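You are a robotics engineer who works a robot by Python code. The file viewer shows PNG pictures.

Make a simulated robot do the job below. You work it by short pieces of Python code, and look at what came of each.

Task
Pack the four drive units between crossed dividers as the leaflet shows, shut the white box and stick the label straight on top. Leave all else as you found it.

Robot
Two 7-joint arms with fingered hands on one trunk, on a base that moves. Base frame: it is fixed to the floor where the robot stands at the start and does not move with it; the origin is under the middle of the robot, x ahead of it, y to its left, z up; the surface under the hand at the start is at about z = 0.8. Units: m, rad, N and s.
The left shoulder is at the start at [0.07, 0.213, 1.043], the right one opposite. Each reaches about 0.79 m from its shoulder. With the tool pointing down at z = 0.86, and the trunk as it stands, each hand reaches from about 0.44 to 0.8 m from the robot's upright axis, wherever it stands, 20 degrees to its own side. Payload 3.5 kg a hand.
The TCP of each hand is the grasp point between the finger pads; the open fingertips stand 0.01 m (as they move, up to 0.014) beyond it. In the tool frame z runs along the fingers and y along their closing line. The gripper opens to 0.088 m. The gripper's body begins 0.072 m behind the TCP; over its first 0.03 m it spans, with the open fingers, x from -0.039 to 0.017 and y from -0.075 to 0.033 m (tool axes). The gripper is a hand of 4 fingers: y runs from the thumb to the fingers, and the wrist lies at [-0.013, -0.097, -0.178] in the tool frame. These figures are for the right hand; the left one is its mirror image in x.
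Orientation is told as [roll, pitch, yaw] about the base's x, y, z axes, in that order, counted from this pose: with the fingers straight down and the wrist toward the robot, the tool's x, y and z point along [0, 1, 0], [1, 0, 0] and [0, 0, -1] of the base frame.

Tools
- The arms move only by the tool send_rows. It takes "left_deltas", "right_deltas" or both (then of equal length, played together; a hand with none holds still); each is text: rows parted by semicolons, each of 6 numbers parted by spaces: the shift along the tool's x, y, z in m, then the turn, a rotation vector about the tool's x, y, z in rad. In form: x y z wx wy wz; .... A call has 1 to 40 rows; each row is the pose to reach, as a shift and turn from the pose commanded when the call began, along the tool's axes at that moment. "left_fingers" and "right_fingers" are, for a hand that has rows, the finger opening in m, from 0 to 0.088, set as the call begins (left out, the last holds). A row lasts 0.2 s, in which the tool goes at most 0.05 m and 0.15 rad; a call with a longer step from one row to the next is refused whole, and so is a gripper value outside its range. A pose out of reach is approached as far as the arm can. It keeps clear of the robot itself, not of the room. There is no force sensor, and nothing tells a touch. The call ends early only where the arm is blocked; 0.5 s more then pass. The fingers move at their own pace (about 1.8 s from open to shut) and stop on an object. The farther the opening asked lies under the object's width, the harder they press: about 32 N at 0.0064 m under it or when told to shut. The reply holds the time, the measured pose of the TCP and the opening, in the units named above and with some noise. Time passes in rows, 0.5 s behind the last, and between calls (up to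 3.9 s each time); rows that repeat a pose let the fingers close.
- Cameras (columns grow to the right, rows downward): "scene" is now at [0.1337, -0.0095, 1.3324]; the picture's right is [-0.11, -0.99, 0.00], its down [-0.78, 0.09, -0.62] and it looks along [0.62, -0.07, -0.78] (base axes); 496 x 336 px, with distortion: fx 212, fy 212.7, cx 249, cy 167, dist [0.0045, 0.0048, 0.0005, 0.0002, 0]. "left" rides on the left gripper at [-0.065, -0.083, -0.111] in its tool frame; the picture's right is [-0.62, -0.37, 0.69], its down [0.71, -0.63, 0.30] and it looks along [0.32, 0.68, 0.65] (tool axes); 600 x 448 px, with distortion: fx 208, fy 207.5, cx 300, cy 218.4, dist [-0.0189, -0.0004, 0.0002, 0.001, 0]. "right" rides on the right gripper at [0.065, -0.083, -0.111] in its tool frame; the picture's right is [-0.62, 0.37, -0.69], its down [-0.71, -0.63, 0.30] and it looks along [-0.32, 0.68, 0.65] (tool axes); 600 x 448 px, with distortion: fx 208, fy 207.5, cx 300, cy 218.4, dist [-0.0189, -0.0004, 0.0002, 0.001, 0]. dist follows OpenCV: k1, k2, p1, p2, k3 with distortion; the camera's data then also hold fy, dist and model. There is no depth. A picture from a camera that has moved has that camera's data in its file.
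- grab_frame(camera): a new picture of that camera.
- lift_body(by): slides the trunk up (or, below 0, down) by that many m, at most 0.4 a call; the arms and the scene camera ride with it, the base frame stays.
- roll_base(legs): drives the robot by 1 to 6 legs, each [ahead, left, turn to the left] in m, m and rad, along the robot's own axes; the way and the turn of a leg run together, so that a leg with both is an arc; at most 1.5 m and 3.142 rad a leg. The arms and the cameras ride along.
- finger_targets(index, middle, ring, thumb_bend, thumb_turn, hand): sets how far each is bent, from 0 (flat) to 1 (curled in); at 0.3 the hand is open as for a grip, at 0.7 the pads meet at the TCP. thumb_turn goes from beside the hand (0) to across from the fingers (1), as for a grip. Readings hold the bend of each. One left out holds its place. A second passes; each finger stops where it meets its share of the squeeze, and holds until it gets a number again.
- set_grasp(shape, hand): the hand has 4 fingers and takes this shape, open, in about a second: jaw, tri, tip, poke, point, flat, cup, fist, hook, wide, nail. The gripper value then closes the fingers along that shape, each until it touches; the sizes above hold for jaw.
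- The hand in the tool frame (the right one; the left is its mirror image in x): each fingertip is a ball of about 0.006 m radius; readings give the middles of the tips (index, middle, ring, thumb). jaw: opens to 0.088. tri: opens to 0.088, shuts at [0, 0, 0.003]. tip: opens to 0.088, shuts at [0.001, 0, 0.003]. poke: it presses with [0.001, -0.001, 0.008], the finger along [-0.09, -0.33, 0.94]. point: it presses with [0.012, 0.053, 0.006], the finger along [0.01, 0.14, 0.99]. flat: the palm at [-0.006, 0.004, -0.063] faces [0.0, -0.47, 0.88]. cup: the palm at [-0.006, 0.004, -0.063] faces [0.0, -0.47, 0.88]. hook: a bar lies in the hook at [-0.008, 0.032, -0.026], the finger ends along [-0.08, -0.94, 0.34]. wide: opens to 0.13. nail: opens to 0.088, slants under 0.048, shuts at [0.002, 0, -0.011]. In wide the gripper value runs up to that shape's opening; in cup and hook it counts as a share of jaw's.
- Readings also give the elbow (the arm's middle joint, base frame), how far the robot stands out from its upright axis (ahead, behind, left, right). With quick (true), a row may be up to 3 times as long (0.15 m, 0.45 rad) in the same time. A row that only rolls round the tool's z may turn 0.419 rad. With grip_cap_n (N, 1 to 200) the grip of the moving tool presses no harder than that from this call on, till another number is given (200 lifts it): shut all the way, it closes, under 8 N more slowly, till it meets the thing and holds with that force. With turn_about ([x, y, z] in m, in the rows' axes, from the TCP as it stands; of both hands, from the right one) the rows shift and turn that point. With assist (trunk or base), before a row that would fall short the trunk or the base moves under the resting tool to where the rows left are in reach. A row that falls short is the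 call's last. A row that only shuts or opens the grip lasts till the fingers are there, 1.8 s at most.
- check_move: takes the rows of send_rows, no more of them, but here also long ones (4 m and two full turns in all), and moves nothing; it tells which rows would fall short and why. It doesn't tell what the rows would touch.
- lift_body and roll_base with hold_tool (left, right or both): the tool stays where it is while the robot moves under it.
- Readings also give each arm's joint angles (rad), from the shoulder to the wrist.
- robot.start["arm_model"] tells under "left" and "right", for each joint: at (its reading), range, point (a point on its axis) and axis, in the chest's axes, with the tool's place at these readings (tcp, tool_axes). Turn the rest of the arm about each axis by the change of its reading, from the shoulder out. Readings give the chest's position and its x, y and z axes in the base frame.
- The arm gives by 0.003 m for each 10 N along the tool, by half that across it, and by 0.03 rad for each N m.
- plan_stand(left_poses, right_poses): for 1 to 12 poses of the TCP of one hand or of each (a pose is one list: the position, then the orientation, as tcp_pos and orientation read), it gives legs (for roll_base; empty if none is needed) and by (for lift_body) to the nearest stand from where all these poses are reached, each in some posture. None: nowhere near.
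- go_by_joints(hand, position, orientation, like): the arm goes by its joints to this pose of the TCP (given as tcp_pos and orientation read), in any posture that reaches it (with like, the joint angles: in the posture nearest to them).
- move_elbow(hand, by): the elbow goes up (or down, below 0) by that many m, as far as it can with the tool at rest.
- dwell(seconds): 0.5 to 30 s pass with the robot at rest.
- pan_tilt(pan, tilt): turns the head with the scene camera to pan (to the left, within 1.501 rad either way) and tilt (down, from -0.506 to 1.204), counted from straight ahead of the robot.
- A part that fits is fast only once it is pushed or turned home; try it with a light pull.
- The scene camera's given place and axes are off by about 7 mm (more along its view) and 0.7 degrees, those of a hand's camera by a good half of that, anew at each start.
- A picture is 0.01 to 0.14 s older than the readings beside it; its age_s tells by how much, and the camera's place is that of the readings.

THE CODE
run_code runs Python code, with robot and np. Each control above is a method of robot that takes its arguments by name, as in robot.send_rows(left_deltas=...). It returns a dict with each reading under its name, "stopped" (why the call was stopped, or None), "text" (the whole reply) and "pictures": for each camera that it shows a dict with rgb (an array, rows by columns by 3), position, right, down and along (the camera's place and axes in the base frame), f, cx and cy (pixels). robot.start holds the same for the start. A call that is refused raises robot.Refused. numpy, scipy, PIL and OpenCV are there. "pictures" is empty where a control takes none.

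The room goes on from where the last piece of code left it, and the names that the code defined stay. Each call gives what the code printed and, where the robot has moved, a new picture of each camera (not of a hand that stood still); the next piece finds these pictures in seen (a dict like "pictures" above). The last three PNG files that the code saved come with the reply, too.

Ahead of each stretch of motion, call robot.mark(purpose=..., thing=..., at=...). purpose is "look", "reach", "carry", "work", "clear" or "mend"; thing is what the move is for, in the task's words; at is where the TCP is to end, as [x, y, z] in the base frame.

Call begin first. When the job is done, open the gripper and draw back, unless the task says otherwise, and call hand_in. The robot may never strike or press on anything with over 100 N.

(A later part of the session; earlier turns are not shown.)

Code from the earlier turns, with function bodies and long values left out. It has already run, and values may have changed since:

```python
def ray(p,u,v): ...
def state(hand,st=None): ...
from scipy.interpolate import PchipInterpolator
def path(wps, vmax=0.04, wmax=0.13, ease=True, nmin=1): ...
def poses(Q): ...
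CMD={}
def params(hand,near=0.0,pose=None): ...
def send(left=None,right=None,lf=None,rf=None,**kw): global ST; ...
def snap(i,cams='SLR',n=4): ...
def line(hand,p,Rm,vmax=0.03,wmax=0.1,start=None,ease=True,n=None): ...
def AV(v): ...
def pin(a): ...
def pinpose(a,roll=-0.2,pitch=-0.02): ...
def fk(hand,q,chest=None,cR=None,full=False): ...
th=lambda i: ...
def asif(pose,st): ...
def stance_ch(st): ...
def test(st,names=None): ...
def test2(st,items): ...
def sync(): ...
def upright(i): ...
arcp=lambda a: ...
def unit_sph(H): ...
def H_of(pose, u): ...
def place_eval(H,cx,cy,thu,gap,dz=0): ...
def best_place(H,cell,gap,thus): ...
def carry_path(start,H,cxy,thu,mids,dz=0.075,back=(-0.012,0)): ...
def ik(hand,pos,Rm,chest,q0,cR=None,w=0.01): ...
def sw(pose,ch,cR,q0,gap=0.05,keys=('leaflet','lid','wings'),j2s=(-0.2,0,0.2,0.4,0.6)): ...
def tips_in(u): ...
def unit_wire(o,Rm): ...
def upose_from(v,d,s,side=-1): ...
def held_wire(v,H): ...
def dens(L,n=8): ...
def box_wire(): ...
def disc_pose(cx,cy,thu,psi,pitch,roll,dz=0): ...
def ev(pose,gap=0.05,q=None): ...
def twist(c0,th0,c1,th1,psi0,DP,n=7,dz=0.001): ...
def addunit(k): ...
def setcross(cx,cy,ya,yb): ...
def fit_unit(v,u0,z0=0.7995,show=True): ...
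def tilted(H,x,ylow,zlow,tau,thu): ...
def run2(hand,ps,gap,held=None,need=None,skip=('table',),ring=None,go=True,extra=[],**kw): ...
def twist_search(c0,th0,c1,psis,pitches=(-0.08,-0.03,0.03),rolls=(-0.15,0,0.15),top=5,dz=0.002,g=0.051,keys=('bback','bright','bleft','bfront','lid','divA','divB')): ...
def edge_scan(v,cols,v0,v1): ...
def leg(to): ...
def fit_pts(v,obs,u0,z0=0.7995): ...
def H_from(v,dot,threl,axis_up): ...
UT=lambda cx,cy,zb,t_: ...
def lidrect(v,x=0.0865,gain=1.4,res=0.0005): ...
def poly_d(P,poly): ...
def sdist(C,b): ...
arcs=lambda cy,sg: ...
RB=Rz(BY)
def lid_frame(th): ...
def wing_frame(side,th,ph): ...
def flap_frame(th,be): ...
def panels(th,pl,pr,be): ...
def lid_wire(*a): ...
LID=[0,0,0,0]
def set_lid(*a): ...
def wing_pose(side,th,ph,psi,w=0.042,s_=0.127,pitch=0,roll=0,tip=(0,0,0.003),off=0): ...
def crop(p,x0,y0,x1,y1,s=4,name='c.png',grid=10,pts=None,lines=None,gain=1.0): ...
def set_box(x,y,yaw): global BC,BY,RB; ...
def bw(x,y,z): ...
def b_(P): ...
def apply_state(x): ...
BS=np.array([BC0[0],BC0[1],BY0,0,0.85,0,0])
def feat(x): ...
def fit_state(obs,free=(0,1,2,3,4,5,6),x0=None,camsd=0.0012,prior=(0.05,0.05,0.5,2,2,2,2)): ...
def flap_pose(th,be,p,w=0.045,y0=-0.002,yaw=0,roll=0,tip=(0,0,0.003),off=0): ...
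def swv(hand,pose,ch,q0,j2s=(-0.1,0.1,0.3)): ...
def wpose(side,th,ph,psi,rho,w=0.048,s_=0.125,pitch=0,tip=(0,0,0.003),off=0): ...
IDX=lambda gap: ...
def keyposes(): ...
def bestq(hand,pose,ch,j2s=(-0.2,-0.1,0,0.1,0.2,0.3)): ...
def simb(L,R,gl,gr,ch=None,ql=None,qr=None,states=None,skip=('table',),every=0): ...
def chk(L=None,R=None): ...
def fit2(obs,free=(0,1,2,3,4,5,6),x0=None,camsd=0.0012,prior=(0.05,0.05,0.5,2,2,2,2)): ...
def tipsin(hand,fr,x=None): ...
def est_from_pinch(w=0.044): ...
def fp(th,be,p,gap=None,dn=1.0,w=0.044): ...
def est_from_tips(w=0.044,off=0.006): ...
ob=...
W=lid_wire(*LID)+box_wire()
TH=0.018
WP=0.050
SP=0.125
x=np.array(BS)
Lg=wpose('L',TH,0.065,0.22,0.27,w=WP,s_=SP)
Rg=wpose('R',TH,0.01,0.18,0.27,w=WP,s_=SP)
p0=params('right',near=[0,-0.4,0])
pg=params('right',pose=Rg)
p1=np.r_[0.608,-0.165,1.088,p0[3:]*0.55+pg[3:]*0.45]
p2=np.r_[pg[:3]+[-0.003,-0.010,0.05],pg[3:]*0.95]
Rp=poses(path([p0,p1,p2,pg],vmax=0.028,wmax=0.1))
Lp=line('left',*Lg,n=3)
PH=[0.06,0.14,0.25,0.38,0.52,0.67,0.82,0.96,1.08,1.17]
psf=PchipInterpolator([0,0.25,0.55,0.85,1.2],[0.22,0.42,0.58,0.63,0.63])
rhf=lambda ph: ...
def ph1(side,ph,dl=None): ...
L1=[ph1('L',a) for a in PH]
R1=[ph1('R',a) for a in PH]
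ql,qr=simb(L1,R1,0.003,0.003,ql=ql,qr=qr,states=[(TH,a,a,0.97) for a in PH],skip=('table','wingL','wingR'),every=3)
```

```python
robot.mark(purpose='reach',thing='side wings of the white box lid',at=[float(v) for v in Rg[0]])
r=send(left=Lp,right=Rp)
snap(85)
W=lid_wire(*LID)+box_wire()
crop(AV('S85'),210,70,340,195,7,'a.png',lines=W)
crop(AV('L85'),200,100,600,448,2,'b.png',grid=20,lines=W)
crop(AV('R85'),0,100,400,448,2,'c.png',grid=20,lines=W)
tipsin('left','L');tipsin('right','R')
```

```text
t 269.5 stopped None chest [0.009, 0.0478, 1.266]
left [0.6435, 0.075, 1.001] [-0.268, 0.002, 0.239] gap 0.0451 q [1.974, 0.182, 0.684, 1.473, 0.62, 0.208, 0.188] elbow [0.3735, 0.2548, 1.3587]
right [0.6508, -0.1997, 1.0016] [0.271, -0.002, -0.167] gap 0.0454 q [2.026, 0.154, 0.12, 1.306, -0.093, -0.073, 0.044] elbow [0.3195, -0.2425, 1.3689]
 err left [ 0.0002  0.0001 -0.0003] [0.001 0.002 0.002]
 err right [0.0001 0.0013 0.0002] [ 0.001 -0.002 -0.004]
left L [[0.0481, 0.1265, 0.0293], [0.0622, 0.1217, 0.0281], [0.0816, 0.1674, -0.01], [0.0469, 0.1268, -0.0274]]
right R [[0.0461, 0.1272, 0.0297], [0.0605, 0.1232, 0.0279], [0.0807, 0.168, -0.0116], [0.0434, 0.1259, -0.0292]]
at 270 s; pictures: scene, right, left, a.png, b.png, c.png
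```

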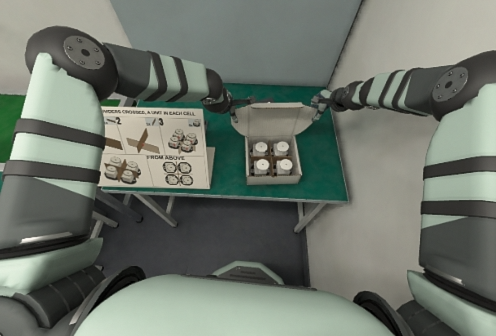

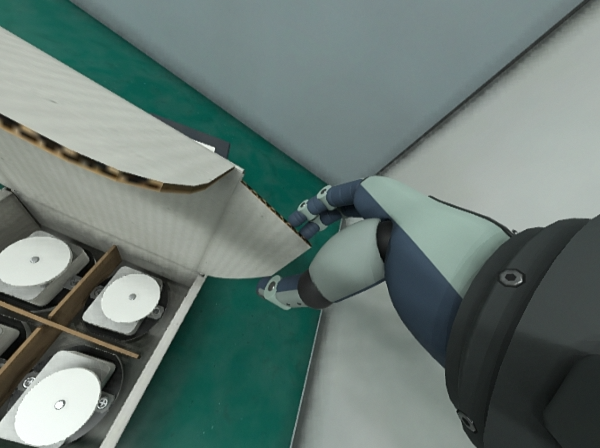

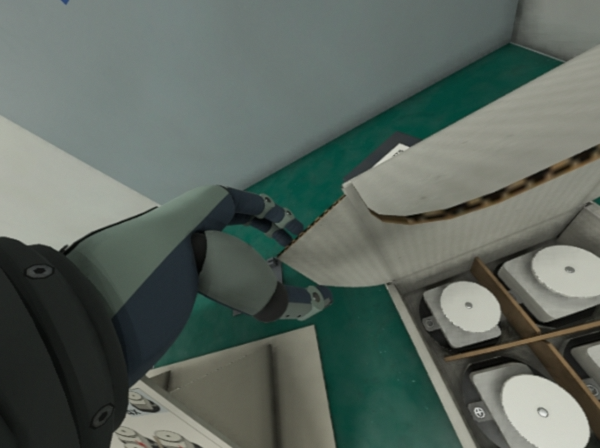

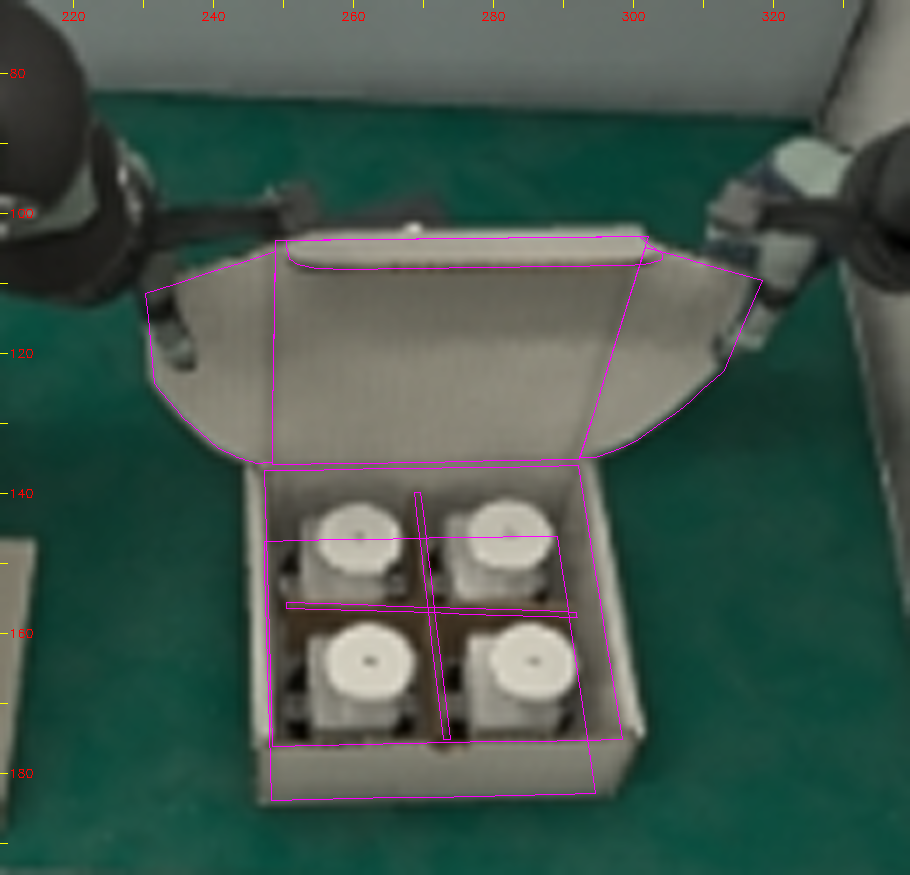

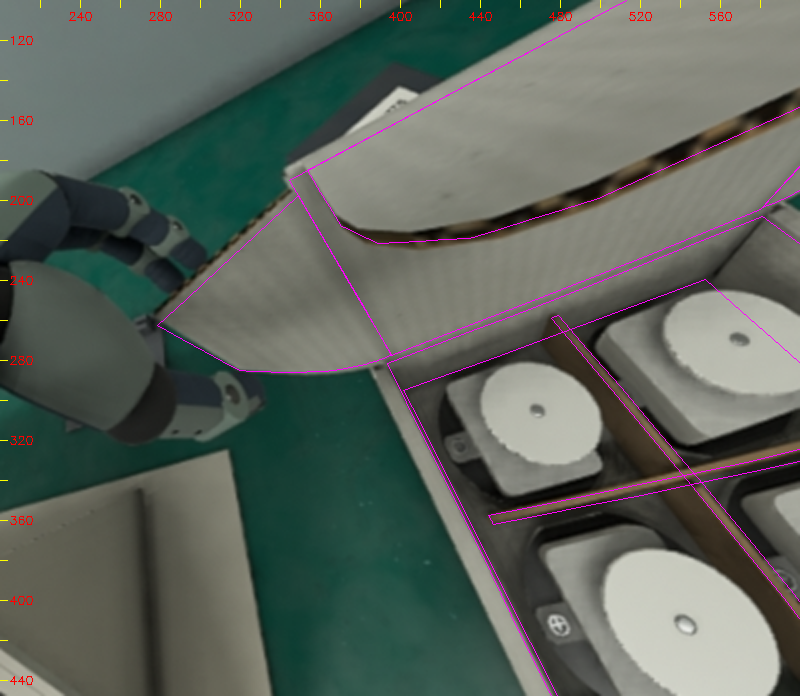

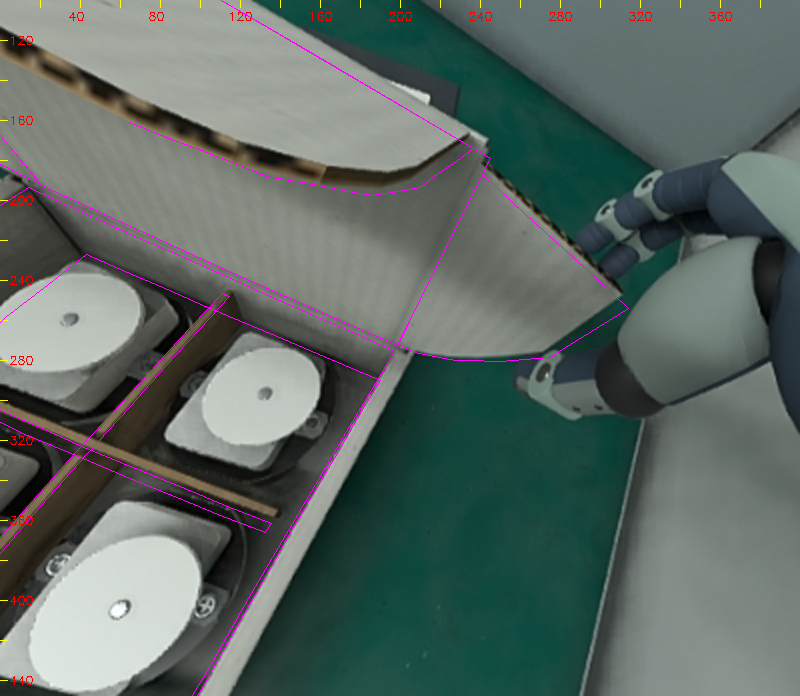

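```python
ob={'S85':{'RL':(260.7,146.1),'RR':(282.3,145.5),'FL':(262.4,163.8),'FR':(285.8,163.8),'ftop':[(262,107.8),(290,107.3)]},
 'L85':{'RL':(468.5,305),'RR':(569.3,269.5),'FL':(542,412),'tipL':(277,259.5),'lowL':(318,284),'corL':(343.5,186.5),'ftop':[(500,194),(580,159)]},
 'R85':{'RL':(35,259.3),'RR':(132.5,296.5),'FR':(59.8,404.3),'tipR':(311,246),'lowR':(273,276.5),'corR':(243,172),'ftop':[(40,143),(100,168)]}}
x=fit2(ob);apply_state(x);tipsin('left','L');tipsin('right','R')
# wing corners relative to each tool, straight from the hand cameras
for v,h,k in(('L85','left','L'),('R85','right','R')):
    cam=AV(v);F=feat(x);o,u,s,out=wing_frame(k,x[3],x[4] if k=='L' else x[5]);d=ray(cam,*ob[v]['tip'+k]);c=np.array(cam['position'])
    t=(F['tip'+k][2]-c[2])/d[2];print(k,(c+t*d).round(4),F['tip'+k].round(4),CMD[h][0].round(4),state(h)[0])
```

```text
state [ 0.5639 -0.0615  0.0225 -0.0062  0.057   0.0159  1.0387] sd [0.0009 0.0008 0.0039 0.0059 0.0143 0.0264 0.0183]
  S85 [0.     0.0001 0.0001] {'RL': [0.1, 0.2], 'RR': [-0.0, 0.1], 'FL': [-0.0, 0.0], 'FR': [-0.0, -0.3], 'ftop': [0.0, -0.0]}
  L85 [-0.0007 -0.0006 -0.0003] {'RL': [-0.1, 0.2], 'RR': [-0.2, -0.4], 'FL': [0.7, -0.1], 'tipL': [0.5, -0.2], 'lowL': [0.3, 0.1], 'corL': [-1.9, 0.2], 'ftop': [-0.3, 0.3]}
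  R85 [ 0.0006  0.0004 -0.0017] {'RL': [-2.6, 0.0], 'RR': [-1.6, -0.4], 'FR': [-0.3, -1.4], 'tipR': [0.7, 1.9], 'lowR': [0.3, -1.3], 'corR': [1.9, 0.8], 'ftop': [1.9, -1.3]}
left L [[0.0472, 0.1271, 0.0264], [0.0613, 0.1223, 0.0253], [0.0807, 0.167, -0.014], [0.0459, 0.126, -0.0303]]
right R [[0.0473, 0.1279, 0.026], [0.0617, 0.1238, 0.0243], [0.0819, 0.1676, -0.0163], [0.0446, 0.1251, -0.0328]]
L [0.6445 0.087  1.015 ] [0.6454 0.0873 1.015 ] [0.6433 0.0749 1.0013] [0.6435 0.075  1.001 ]
R [ 0.6551 -0.2088  1.015 ] [ 0.6546 -0.2109  1.015 ] [ 0.6507 -0.201   1.0014] [ 0.6508 -0.1997  1.0016]
at 270 s; pictures: none, as the robot has not moved
```

```python
x=np.array(BS);x[1]=-0.0612;x[6]=1.0;apply_state(x)
TH=0.002;WP=0.0485
Lg=wpose('L',TH,0.06,0.22,0.27,w=WP,s_=SP);Rg=wpose('R',TH,0.02,0.18,0.27,w=WP,s_=SP)
print(Lg[0]-CMD['left'][0],Rg[0]-CMD['right'][0])
PHa=[0.10,0.18,0.28,0.40,0.53,0.66,0.78,0.86]
L1=[ph1('L',a) for a in PHa];R1=[ph1('R',a) for a in PHa]
chk([Lg]+L1,[Rg]+R1)
robot.mark(purpose='work',thing='side wings of the white box lid',at=[float(v) for v in R1[-1][0]])
send(left=[Lg]*5,right=[Rg]*5,lf=0.0,rf=0.0,grip_cap_n=20)
r=send(left=L1,right=R1);print(r['left_fingertips'],r['right_fingertips'])
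snap(86)
x=np.array(BS);x[3]=0.03;x[4]=x[5]=0.8;apply_state(x);W=lid_wire(*LID)+box_wire()
crop(AV('S86'),210,70,340,195,7,'a.png',lines=W)
crop(AV('L86'),200,100,600,448,2,'b.png',grid=20,lines=W)
crop(AV('R86'),0,100,400,448,2,'c.png',grid=20,lines=W)
tipsin('left','L');tipsin('right','R')
```

```text
[ 0.0017 -0.0001  0.0001] [0.0024 0.003  0.    ]
every row is in reach
left fingertips at the last pose, as now bent (base frame): [[0.639, 0.064, 1.001], [0.631, 0.075, 0.995], [0.584, 0.079, 1.037], [0.589, 0.035, 0.999]]
right fingertips at the last pose, as now bent (base frame): [[0.645, -0.187, 1.002], [0.637, -0.199, 0.996], [0.59, -0.205, 1.037], [0.593, -0.16, 0.999]]
t 271.0 stopped None chest [0.009, 0.0478, 1.2659]
left [0.6467, 0.0748, 1.0002] [-0.268, 0.002, 0.239] gap 0.0121 q [1.97, 0.178, 0.682, 1.464, 0.616, 0.204, 0.185] elbow [0.3766, 0.2524, 1.3642]
right [0.6527, -0.1981, 1.0027] [0.271, 0.002, -0.16] gap 0.0111 q [2.018, 0.148, 0.122, 1.29, -0.096, -0.086, 0.042] elbow [0.3228, -0.2407, 1.3688]
 err left [ 0.0017 -0.0001 -0.0012] [ 0.001  0.002 -0.004]
 err right [-0.0004 -0.0001  0.0013] [ 0.001  0.002 -0.003]
t 273.2 stopped None chest [0.0067, 0.0455, 1.2667]
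left [0.6122, 0.0561, 1.0009] [-0.38, -0.004, 0.662] gap 0.0001 q [1.941, 0.052, 0.813, 1.541, 1.005, 0.335, 0.813] elbow [0.3772, 0.2155, 1.3561]
right [0.614, -0.182, 1.0022] [0.384, -0.005, -0.618] gap 0.0001 q [2.124, 0.101, 0.253, 1.616, 0.272, 0.236, 0.541] elbow [0.3127, -0.2232, 1.3975]
 err left [ 0.0011  0.0036 -0.0003] [0.012 0.005 0.009]
 err right [-0.0023 -0.0049  0.001 ] [-0.01   0.001 -0.011]
[[-0.0074, 0.0051, 0.0042], [0.0066, 0.0018, 0.002], [0.0213, -0.0032, -0.054], [0.0002, -0.0072, 0.0023]] [[0.0122, 0.0057, 0.003], [-0.0075, 0.0031, 0.0023], [-0.0213, -0.0046, -0.0547], [0.0029, -0.005, 0.0035]]
left L [[0.0361, 0.127, 0.0033], [0.0503, 0.1242, 0.0022], [0.0841, 0.1714, 0.0035], [0.0457, 0.1264, -0.0077]]
right R [[0.0353, 0.1313, 0.0017], [0.0542, 0.125, 0.002], [0.0881, 0.1734, 0.0005], [0.0454, 0.1277, -0.0076]]
at 273 s; pictures: scene, right, left, a.png, b.png, c.png
```

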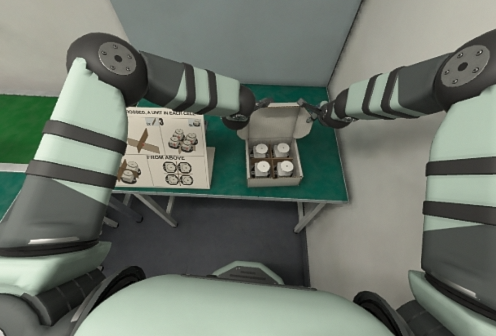

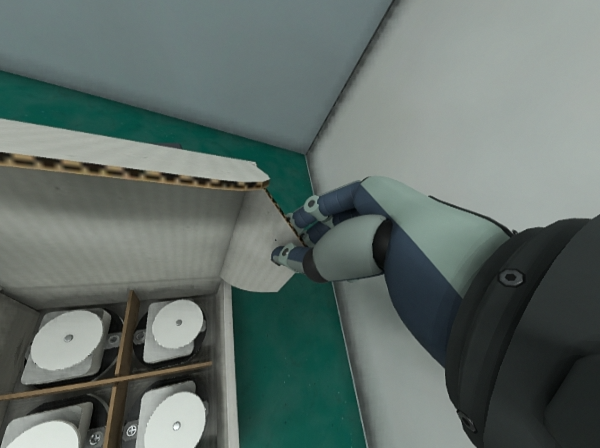

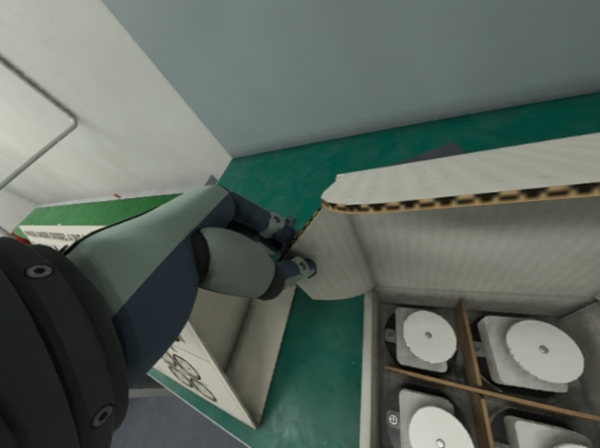

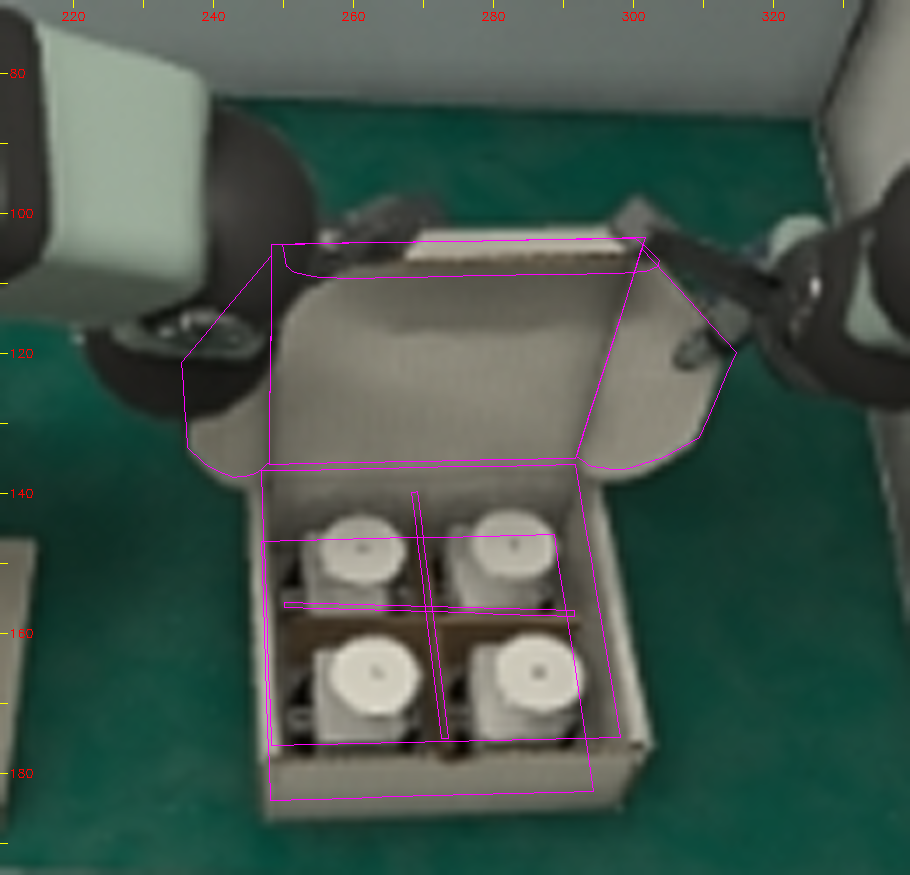

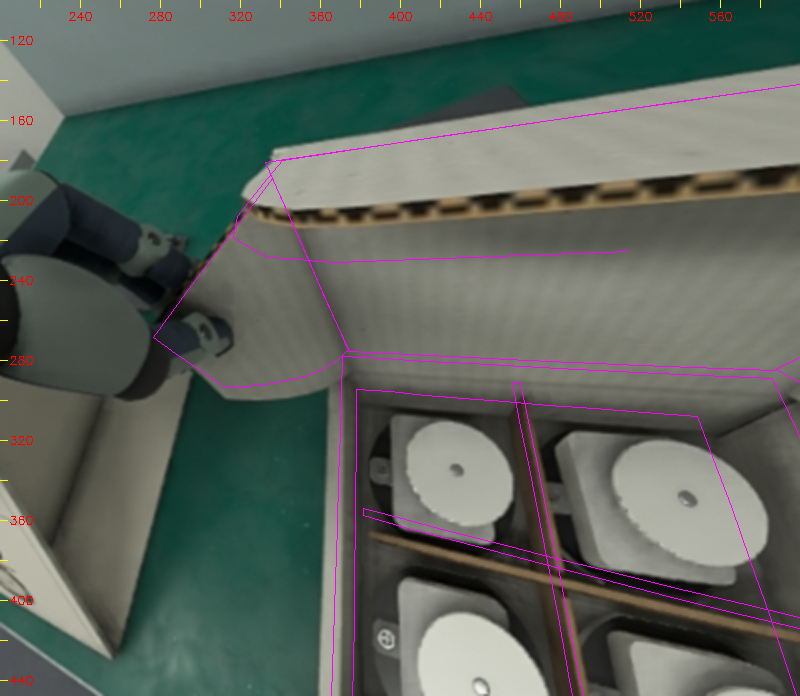

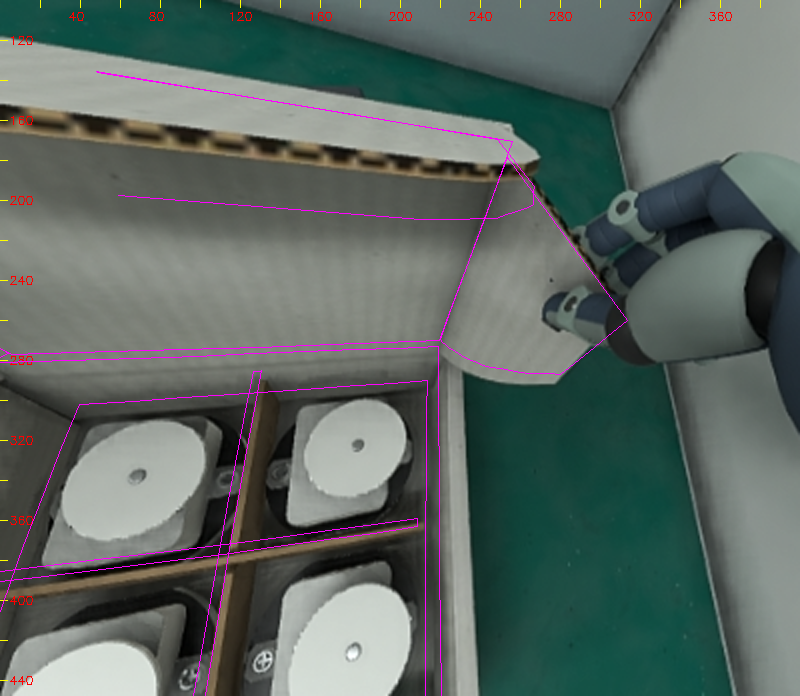

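```python
ob={'S86':{'RL':(261.2,147.8),'RR':(283.0,147.3),'FL':(263.2,165.7),'FR':(286.5,165.6),'ftop':[(272,107.2),(295,106.8)]},
 'L86':{'RL':(428.3,335),'RR':(543.5,349),'FL':(440,443),'lowL':(312.5,299.5),'corL':(336.5,177),'ftop':[(400,206),(560,192)]},
 'R86':{'RL':(68.3,338),'RR':(178.8,322.3),'FR':(176.3,425.5),'lowR':(278,291.3),'corR':(256,164),'ftop':[(60,163),(200,181)]}}
x=np.array(BS);x[0]-=0.007;x[3]=-0.05
x=fit2(ob,x0=x);apply_state(x);tipsin('left','L');tipsin('right','R')
```

```text
state [ 0.5551 -0.0642  0.0316 -0.053   0.8267  0.925   1.0314] sd [0.0011 0.0008 0.0037 0.0061 0.0186 0.0213 0.0138]
  S86 [-0.0002  0.0004 -0.0006] {'RL': [0.2, 0.5], 'RR': [-0.1, 0.1], 'FL': [-0.0, 0.3], 'FR': [0.1, -0.1], 'ftop': [0.3, 0.4]}
  L86 [-0.0009 -0.     -0.0001] {'RL': [-0.3, -0.2], 'RR': [-0.2, -0.6], 'FL': [0.4, 0.4], 'lowL': [0.4, -0.3], 'corL': [-0.3, -0.7], 'ftop': [-0.3, -0.1]}
  R86 [ 0.0013 -0.0003 -0.0012] {'RL': [-1.3, 0.2], 'RR': [-0.9, 0.0], 'FR': [-0.4, -0.8], 'lowR': [0.6, 0.6], 'corR': [2.1, 0.1], 'ftop': [-0.2, 0.2]}
left L [[0.0379, 0.1252, 0.0054], [0.0519, 0.1214, 0.005], [0.0885, 0.1666, 0.005], [0.0478, 0.1233, -0.0051]]
right R [[0.0359, 0.1293, 0.0025], [0.0541, 0.1218, 0.0053], [0.0911, 0.168, 0.0055], [0.0467, 0.1245, -0.0053]]
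at 273 s; pictures: none, as the robot has not moved
```

```python
TH=-0.05;WP=0.047;SP=0.124
PHb=[0.95,1.05,1.14,1.21]
L1=[ph1('L',a) for a in PHb];R1=[ph1('R',a) for a in PHb]
print(L1[0][0]-CMD['left'][0],R1[0][0]-CMD['right'][0])
ql,qr=simb(L1,R1,0.003,0.003,states=[(TH,a,a,1.03) for a in PHb],skip=('table','wingL','wingR'))
def ph2(side,th,ph,psi,gap,w,dl=0.005,rho=0.4,s_=0.127,pitch=0):
    p,Rm=wpose(side,th,ph,psi,rho,w=w,s_=s_,tip=(0.0075,gap/2+0.0058,0.003),off=0.006,pitch=pitch);sg=1 if side=='L' else -1
    return p-sg*RB[:,1]*dl,Rm
S2=[(1.22,0.62,0.014),(1.26,0.59,0.026),(1.34,0.54,0.03),(1.43,0.48,0.03),(1.52,0.42,0.03),(1.59,0.38,0.03),(1.63,0.35,0.03)]
wr=lambda ph,psi:0.0365-0.007*((ph-psi)-0.3)
L2=[ph2('L',TH,a,b,g,wr(a,b)) for a,b,g in S2];R2=[ph2('R',TH,a,b,g,wr(a,b)) for a,b,g in S2]
print(np.round([p for p,_ in L1+L2],4),wr(1.63,.35))
ql,qr=simb(L2,R2,[g for _,_,g in S2],[g for _,_,g in S2],ql=ql,qr=qr,states=[(TH,a,a,1.03) for a,_,_ in S2],skip=('table',))
chk(L1+L2,R1+R2)
```

```text
[-0.0047 -0.0067  0.0008] [-0.0029  0.0019  0.0008]
left {'lid': (0.03, 0, 3), 'flap': (0.0322, 30, 3), 'leaflet': (0.0562, 33, 0), 'bleft': (0.1193, 7, 3), 'bback': (0.1235, 7, 0)} margin 0.40
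right {'lid': (0.03, 0, 3), 'flap': (0.0318, 30, 3), 'wall': (0.0831, 58, 0), 'bright': (0.1195, 7, 3), 'bback': (0.1243, 7, 0)} margin 0.49
hands (0.037, (46, 46), 3) elbow y -0.224 [1.93 0.   0.84 1.52 1.03 0.34 0.86] [2.12 0.09 0.28 1.64 0.27 0.26 0.56]
[[0.6065 0.0457 1.002 ]
 [0.6041 0.0417 1.0021]
 [0.6022 0.0379 1.0022]
 [0.6011 0.0348 1.0023]
 [0.6005 0.0339 1.0017]
 [0.5955 0.0294 1.0017]
 [0.5934 0.0267 1.0017]
 [0.5932 0.025  1.0017]
 [0.5934 0.0235 1.0017]
 [0.5937 0.0223 1.0017]
 [0.594  0.0217 1.0017]] 0.02964
left {'wingL': (-0.0047, 0, 0), 'lid': (0.0163, 2, 6), 'flap': (0.02, 6, 6), 'leaflet': (0.0684, 33, 0), 'bleft': (0.1184, 7, 5)} margin 0.41
right {'wingR': (-0.0047, 0, 0), 'lid': (0.0163, 2, 6), 'flap': (0.0195, 6, 6), 'wall': (0.0687, 58, 6), 'bright': (0.1184, 7, 6)} margin 0.49
hands (0.033, (46, 46), 1) elbow y -0.239 [1.97 0.1  0.79 1.63 0.77 0.39 0.56] [2.13 0.15 0.21 1.64 0.   0.21 0.24]
every row is in reach
left fingertips at the last pose, as now bent (base frame): [[0.602, 0.016, 1.001], [0.595, 0.028, 0.997], [0.576, 0.058, 1.043], [0.589, 0.019, 1.0]]
right fingertips at the last pose, as now bent (base frame): [[0.609, -0.143, 1.004], [0.6, -0.16, 0.997], [0.583, -0.19, 1.044], [0.596, -0.147, 1.0]]
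at 273 s; pictures: scene
```

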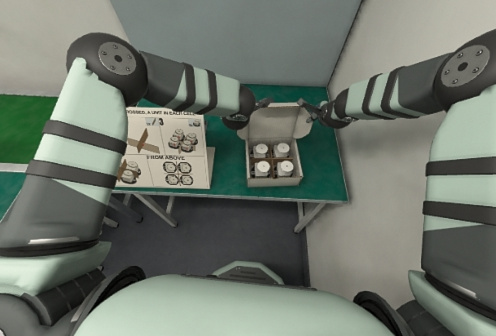

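```python
S2=[(1.22,0.62,0.012),(1.25,0.59,0.026),(1.32,0.54,0.036),(1.42,0.48,0.036),(1.51,0.42,0.036),(1.58,0.38,0.036),(1.62,0.35,0.036)]
L2=[ph2('L',TH,a,b,g,wr(a,b)) for a,b,g in S2];R2=[ph2('R',TH,a,b,g,wr(a,b)) for a,b,g in S2]
robot.mark(purpose='work',thing='side wings of the white box lid',at=[float(v) for v in R2[-1][0]])
r=send(left=L1,right=R1,grip_cap_n=10);print(r['left_fingertips'],r['right_fingertips'])
x=np.array(BS);x[4]=x[5]=1.2;tipsin('left','L',x);tipsin('right','R',x)
snap(87)
W=lid_wire(*x[3:7])+box_wire()
crop(AV('S87'),210,70,340,195,7,'a.png',lines=W)
crop(AV('L87'),200,100,600,448,2,'b.png',grid=20,lines=W)
crop(AV('R87'),0,100,400,448,2,'c.png',grid=20,lines=W)
```

```text
t 274.5 stopped None chest [0.0072, 0.0456, 1.2666]
left [0.6035, 0.038, 1.0019] [-0.395, -0.004, 0.672] gap 0.0001 q [1.936, 0.005, 0.838, 1.539, 1.047, 0.339, 0.878] elbow [0.3757, 0.2021, 1.3536]
right [0.608, -0.1696, 1.0038] [0.402, -0.006, -0.613] gap 0.0001 q [2.14, 0.096, 0.271, 1.665, 0.279, 0.276, 0.565] elbow [0.3088, -0.2197, 1.4033]
 err left [ 0.0024  0.0032 -0.0004] [ 0.006 -0.     0.01 ]
 err right [ 0.0006 -0.005   0.0015] [-0.002 -0.006 -0.015]
[[-0.008, 0.0072, 0.0051], [0.0077, -0.0008, 0.0009], [0.0208, -0.0029, -0.0545], [-0.0038, -0.0096, 0.0023]] [[0.0074, 0.0088, 0.0035], [-0.0082, 0.0021, 0.0025], [-0.0213, -0.0046, -0.0547], [0.0029, -0.005, 0.0035]]
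left L [[0.0336, 0.1253, 0.0003], [0.0514, 0.1223, 0.0021], [0.0831, 0.1671, 0.017], [0.0467, 0.1254, -0.0113]]
right R [[0.0365, 0.1285, 0.0033], [0.0523, 0.1225, 0.0055], [0.0875, 0.1685, 0.0168], [0.0472, 0.1259, -0.0062]]
at 275 s; pictures: scene, right, left, a.png, b.png, c.png
```

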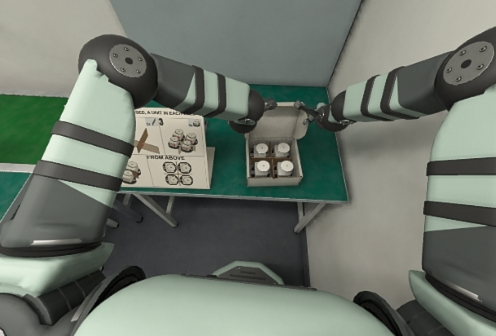

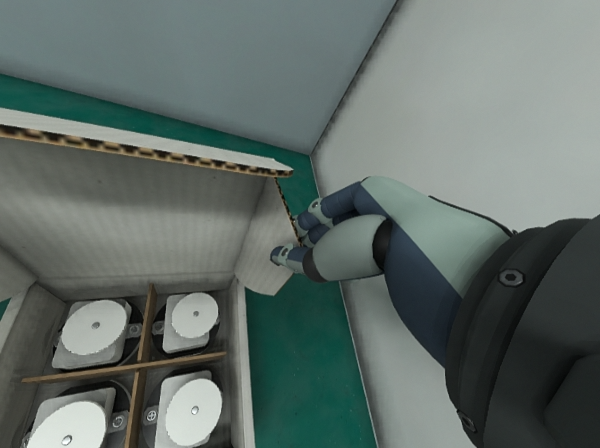

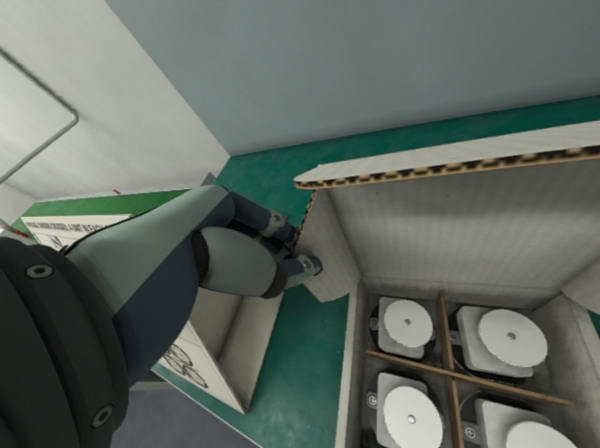

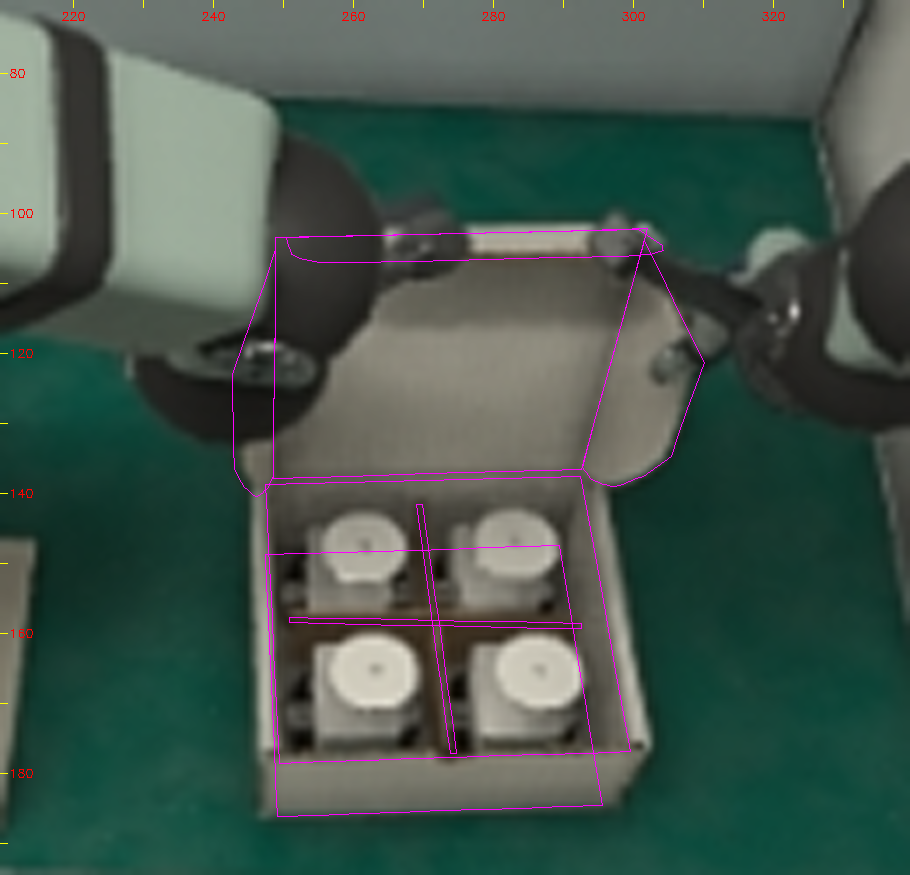

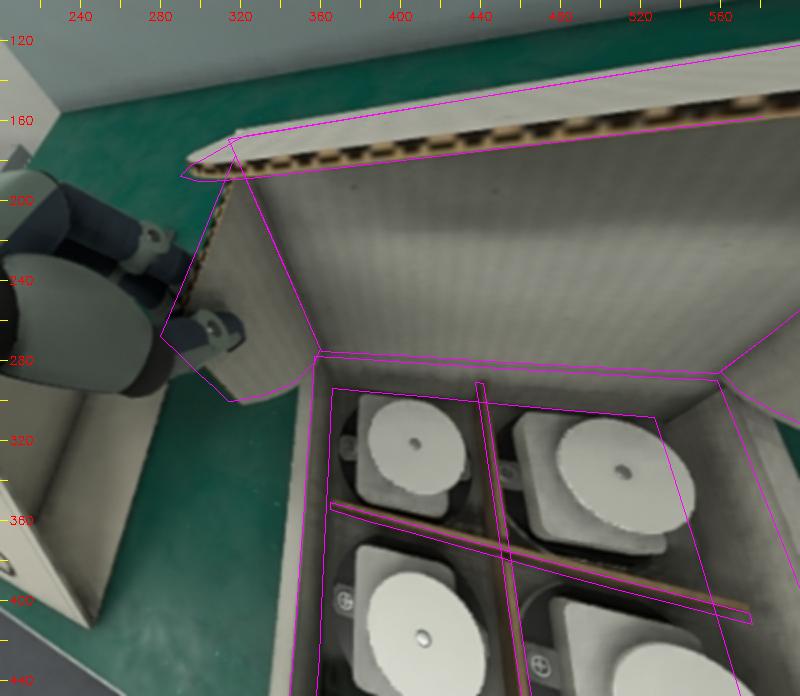

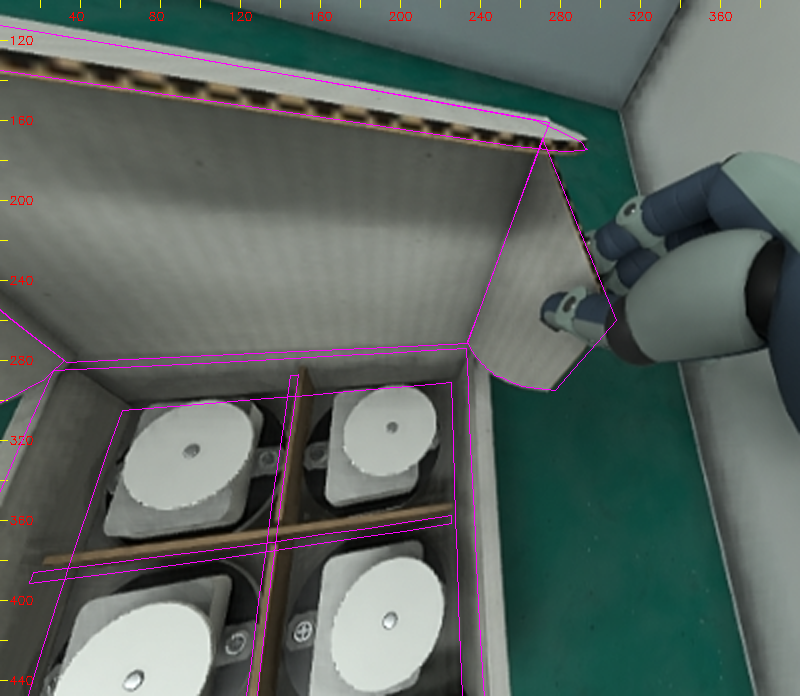

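```python
S2=[(1.25,0.62,0.012),(1.28,0.59,0.026),(1.35,0.54,0.036),(1.43,0.48,0.036),(1.51,0.42,0.036),(1.58,0.38,0.036),(1.62,0.35,0.036)]
L2=[ph2('L',TH,a,b,g,wr(a,b),dl=0.004) for a,b,g in S2];R2=[ph2('R',TH,a,b,g,wr(a,b),dl=0.0055) for a,b,g in S2]
print(L2[0][0]-CMD['left'][0],R2[0][0]-CMD['right'][0])
r=send(left=L2,right=R2,lf=0.036,rf=0.036,grip_cap_n=20);print(r['left_fingertips'],r['right_fingertips'])
x=np.array(BS);x[4]=x[5]=1.62;apply_state(x);tipsin('left','L',x);tipsin('right','R',x)
snap(88)
W=lid_wire(*x[3:7])+box_wire()
crop(AV('S88'),210,70,340,195,7,'a.png',lines=W)
crop(AV('L88'),200,100,600,448,2,'b.png',grid=20,lines=W)
crop(AV('R88'),0,100,400,448,2,'c.png',grid=20,lines=W)
```

```text
[-0.     -0.0003 -0.0006] [-0.0001  0.0018 -0.0006]
t 276.4 stopped None chest [0.0066, 0.0457, 1.2667]
left [0.5917, 0.0228, 1.0039] [-0.405, 0.0, 0.386] gap 0.0405 q [1.977, 0.098, 0.791, 1.656, 0.789, 0.401, 0.59] elbow [0.3765, 0.2294, 1.3648]
right [0.5958, -0.1522, 1.0038] [0.4, -0.001, -0.329] gap 0.0405 q [2.147, 0.155, 0.204, 1.677, 0.007, 0.232, 0.243] elbow [0.3088, -0.2396, 1.4025]
 err left [0.0005 0.0009 0.0022] [-0.005 -0.002  0.004]
 err right [-0.0008 -0.0013  0.0021] [-0.    -0.001 -0.011]
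[[-0.0075, 0.03, 0.0014], [0.0066, 0.0239, 0.0031], [0.0204, -0.0059, -0.0474], [-0.0003, -0.0249, 0.0017]] [[0.0075, 0.0306, 0.003], [-0.0081, 0.0239, 0.0022], [-0.0218, -0.006, -0.0467], [-0.0015, -0.0253, 0.0026]]
left L [[0.0242, 0.131, 0.0054], [0.0333, 0.1233, 0.0153], [0.0736, 0.1622, 0.0375], [0.0782, 0.125, -0.0049]]
right R [[0.0248, 0.1293, 0.0042], [0.0354, 0.1234, 0.0161], [0.0756, 0.1609, 0.0372], [0.0804, 0.1232, -0.0049]]
at 277 s; pictures: scene, right, left, a.png, b.png, c.png
```

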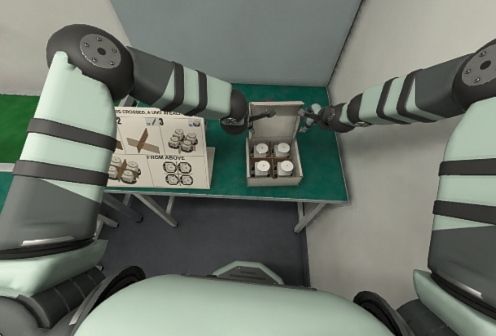

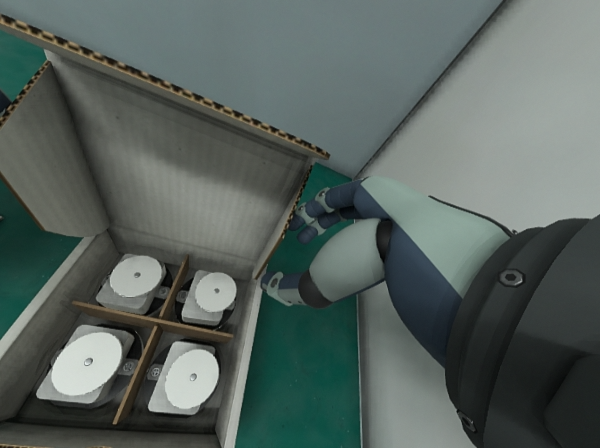

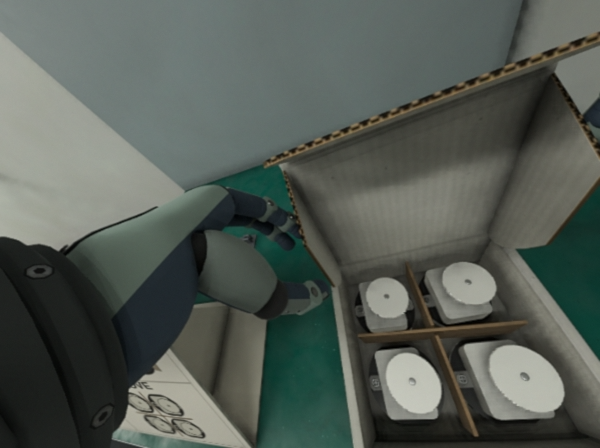

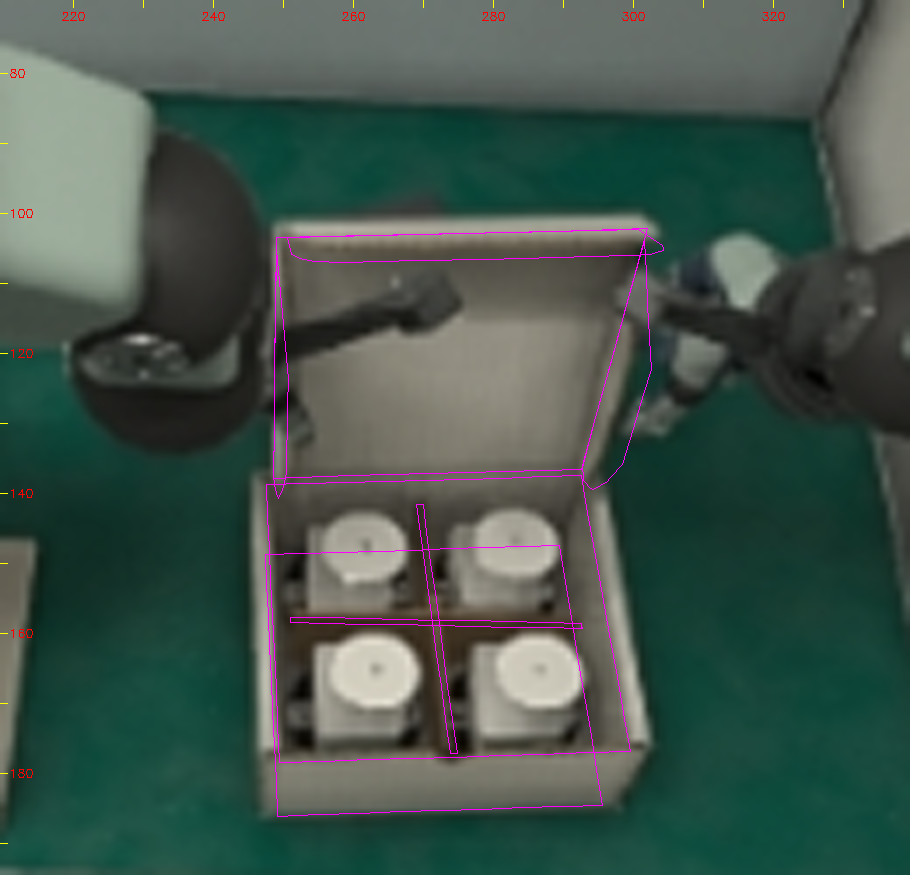

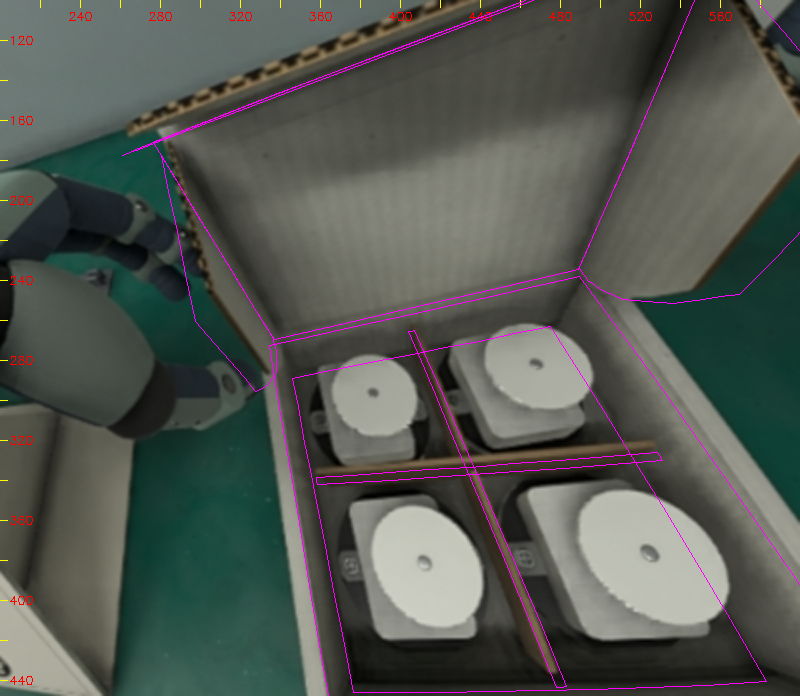

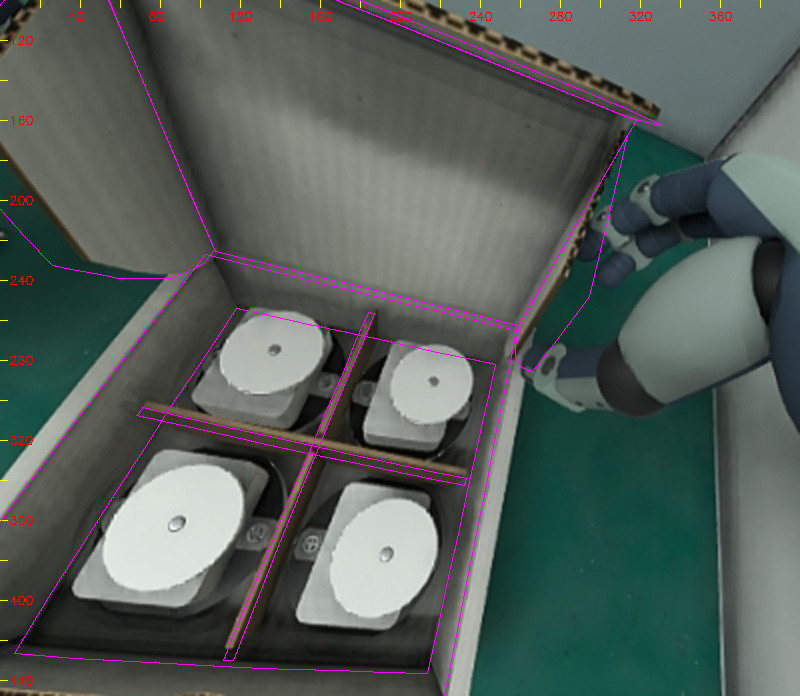

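```python
ob={'S88':{'RL':(261.8,147.5),'RR':(283.2,146.8),'FL':(263.2,165.2),'FR':(286.6,165.2),'ftop':[(262,104.7),(295,103.9)]},
 'L88':{'RL':(386.5,296),'RR':(468,281.7),'FL':(412,381),'FR':(524.7,376.3),'lowR':(548,244),'corL':(279.5,165),'ftop':[(320,142),(420,103)],'woutR':[(580,204)],'wtopR':[(585,132)]},
 'R88':{'RL':(137,275),'RR':(216.5,290.5),'FL':(88.3,361.5),'FR':(193,376.8),'lowL':(44,230),'corR':(311,158),'ftop':[(220,110),(300,143)],'woutL':[(15,193)]}}
x=np.array(BS);x[3]=-0.1;x[4]=x[5]=1.75
x=fit2(ob,x0=x);apply_state(x);tipsin('left','L');tipsin('right','R')
W=lid_wire(*x[3:7])+box_wire()
crop(AV('L88'),200,0,600,448,2,'b.png',grid=20,lines=W)
crop(AV('R88'),0,0,400,448,2,'c.png',grid=20,lines=W)
```

```text
state [ 0.5568 -0.0646  0.0199 -0.077   1.7295  1.8013  1.0289] sd [0.0008 0.0009 0.0039 0.0056 0.0129 0.0122 0.0111]
  S88 [0.0004 0.0002 0.0004] {'RL': [-0.1, 0.1], 'RR': [0.0, 0.1], 'FL': [0.0, 0.0], 'FR': [0.1, -0.2], 'ftop': [0.0, -0.3]}
  L88 [ 0.     -0.0008 -0.0002] {'RL': [-0.1, 0.9], 'RR': [-0.4, 0.1], 'FL': [0.5, 0.9], 'FR': [-0.4, -1.3], 'lowR': [0.0, 0.2], 'corL': [-0.3, -0.7], 'ftop': [0.0, -0.1], 'woutR': [-0.3], 'wtopR': [0.3]}
  R88 [-0.0004  0.0006 -0.0021] {'RL': [-0.5, -0.0], 'RR': [-0.6, 0.1], 'FL': [-0.3, 0.3], 'FR': [0.2, -1.3], 'lowL': [-0.1, -0.2], 'corR': [6.4, 1.3], 'ftop': [0.5, -0.1], 'woutL': [0.4]}
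left L [[0.029, 0.1301, 0.0101], [0.037, 0.1223, 0.0208], [0.0758, 0.1601, 0.0471], [0.0837, 0.1229, 0.0051]]
right R [[0.0275, 0.1287, 0.0083], [0.0355, 0.1225, 0.022], [0.0718, 0.159, 0.0505], [0.0836, 0.1212, 0.01]]
at 277 s; pictures: b.png, c.png
```

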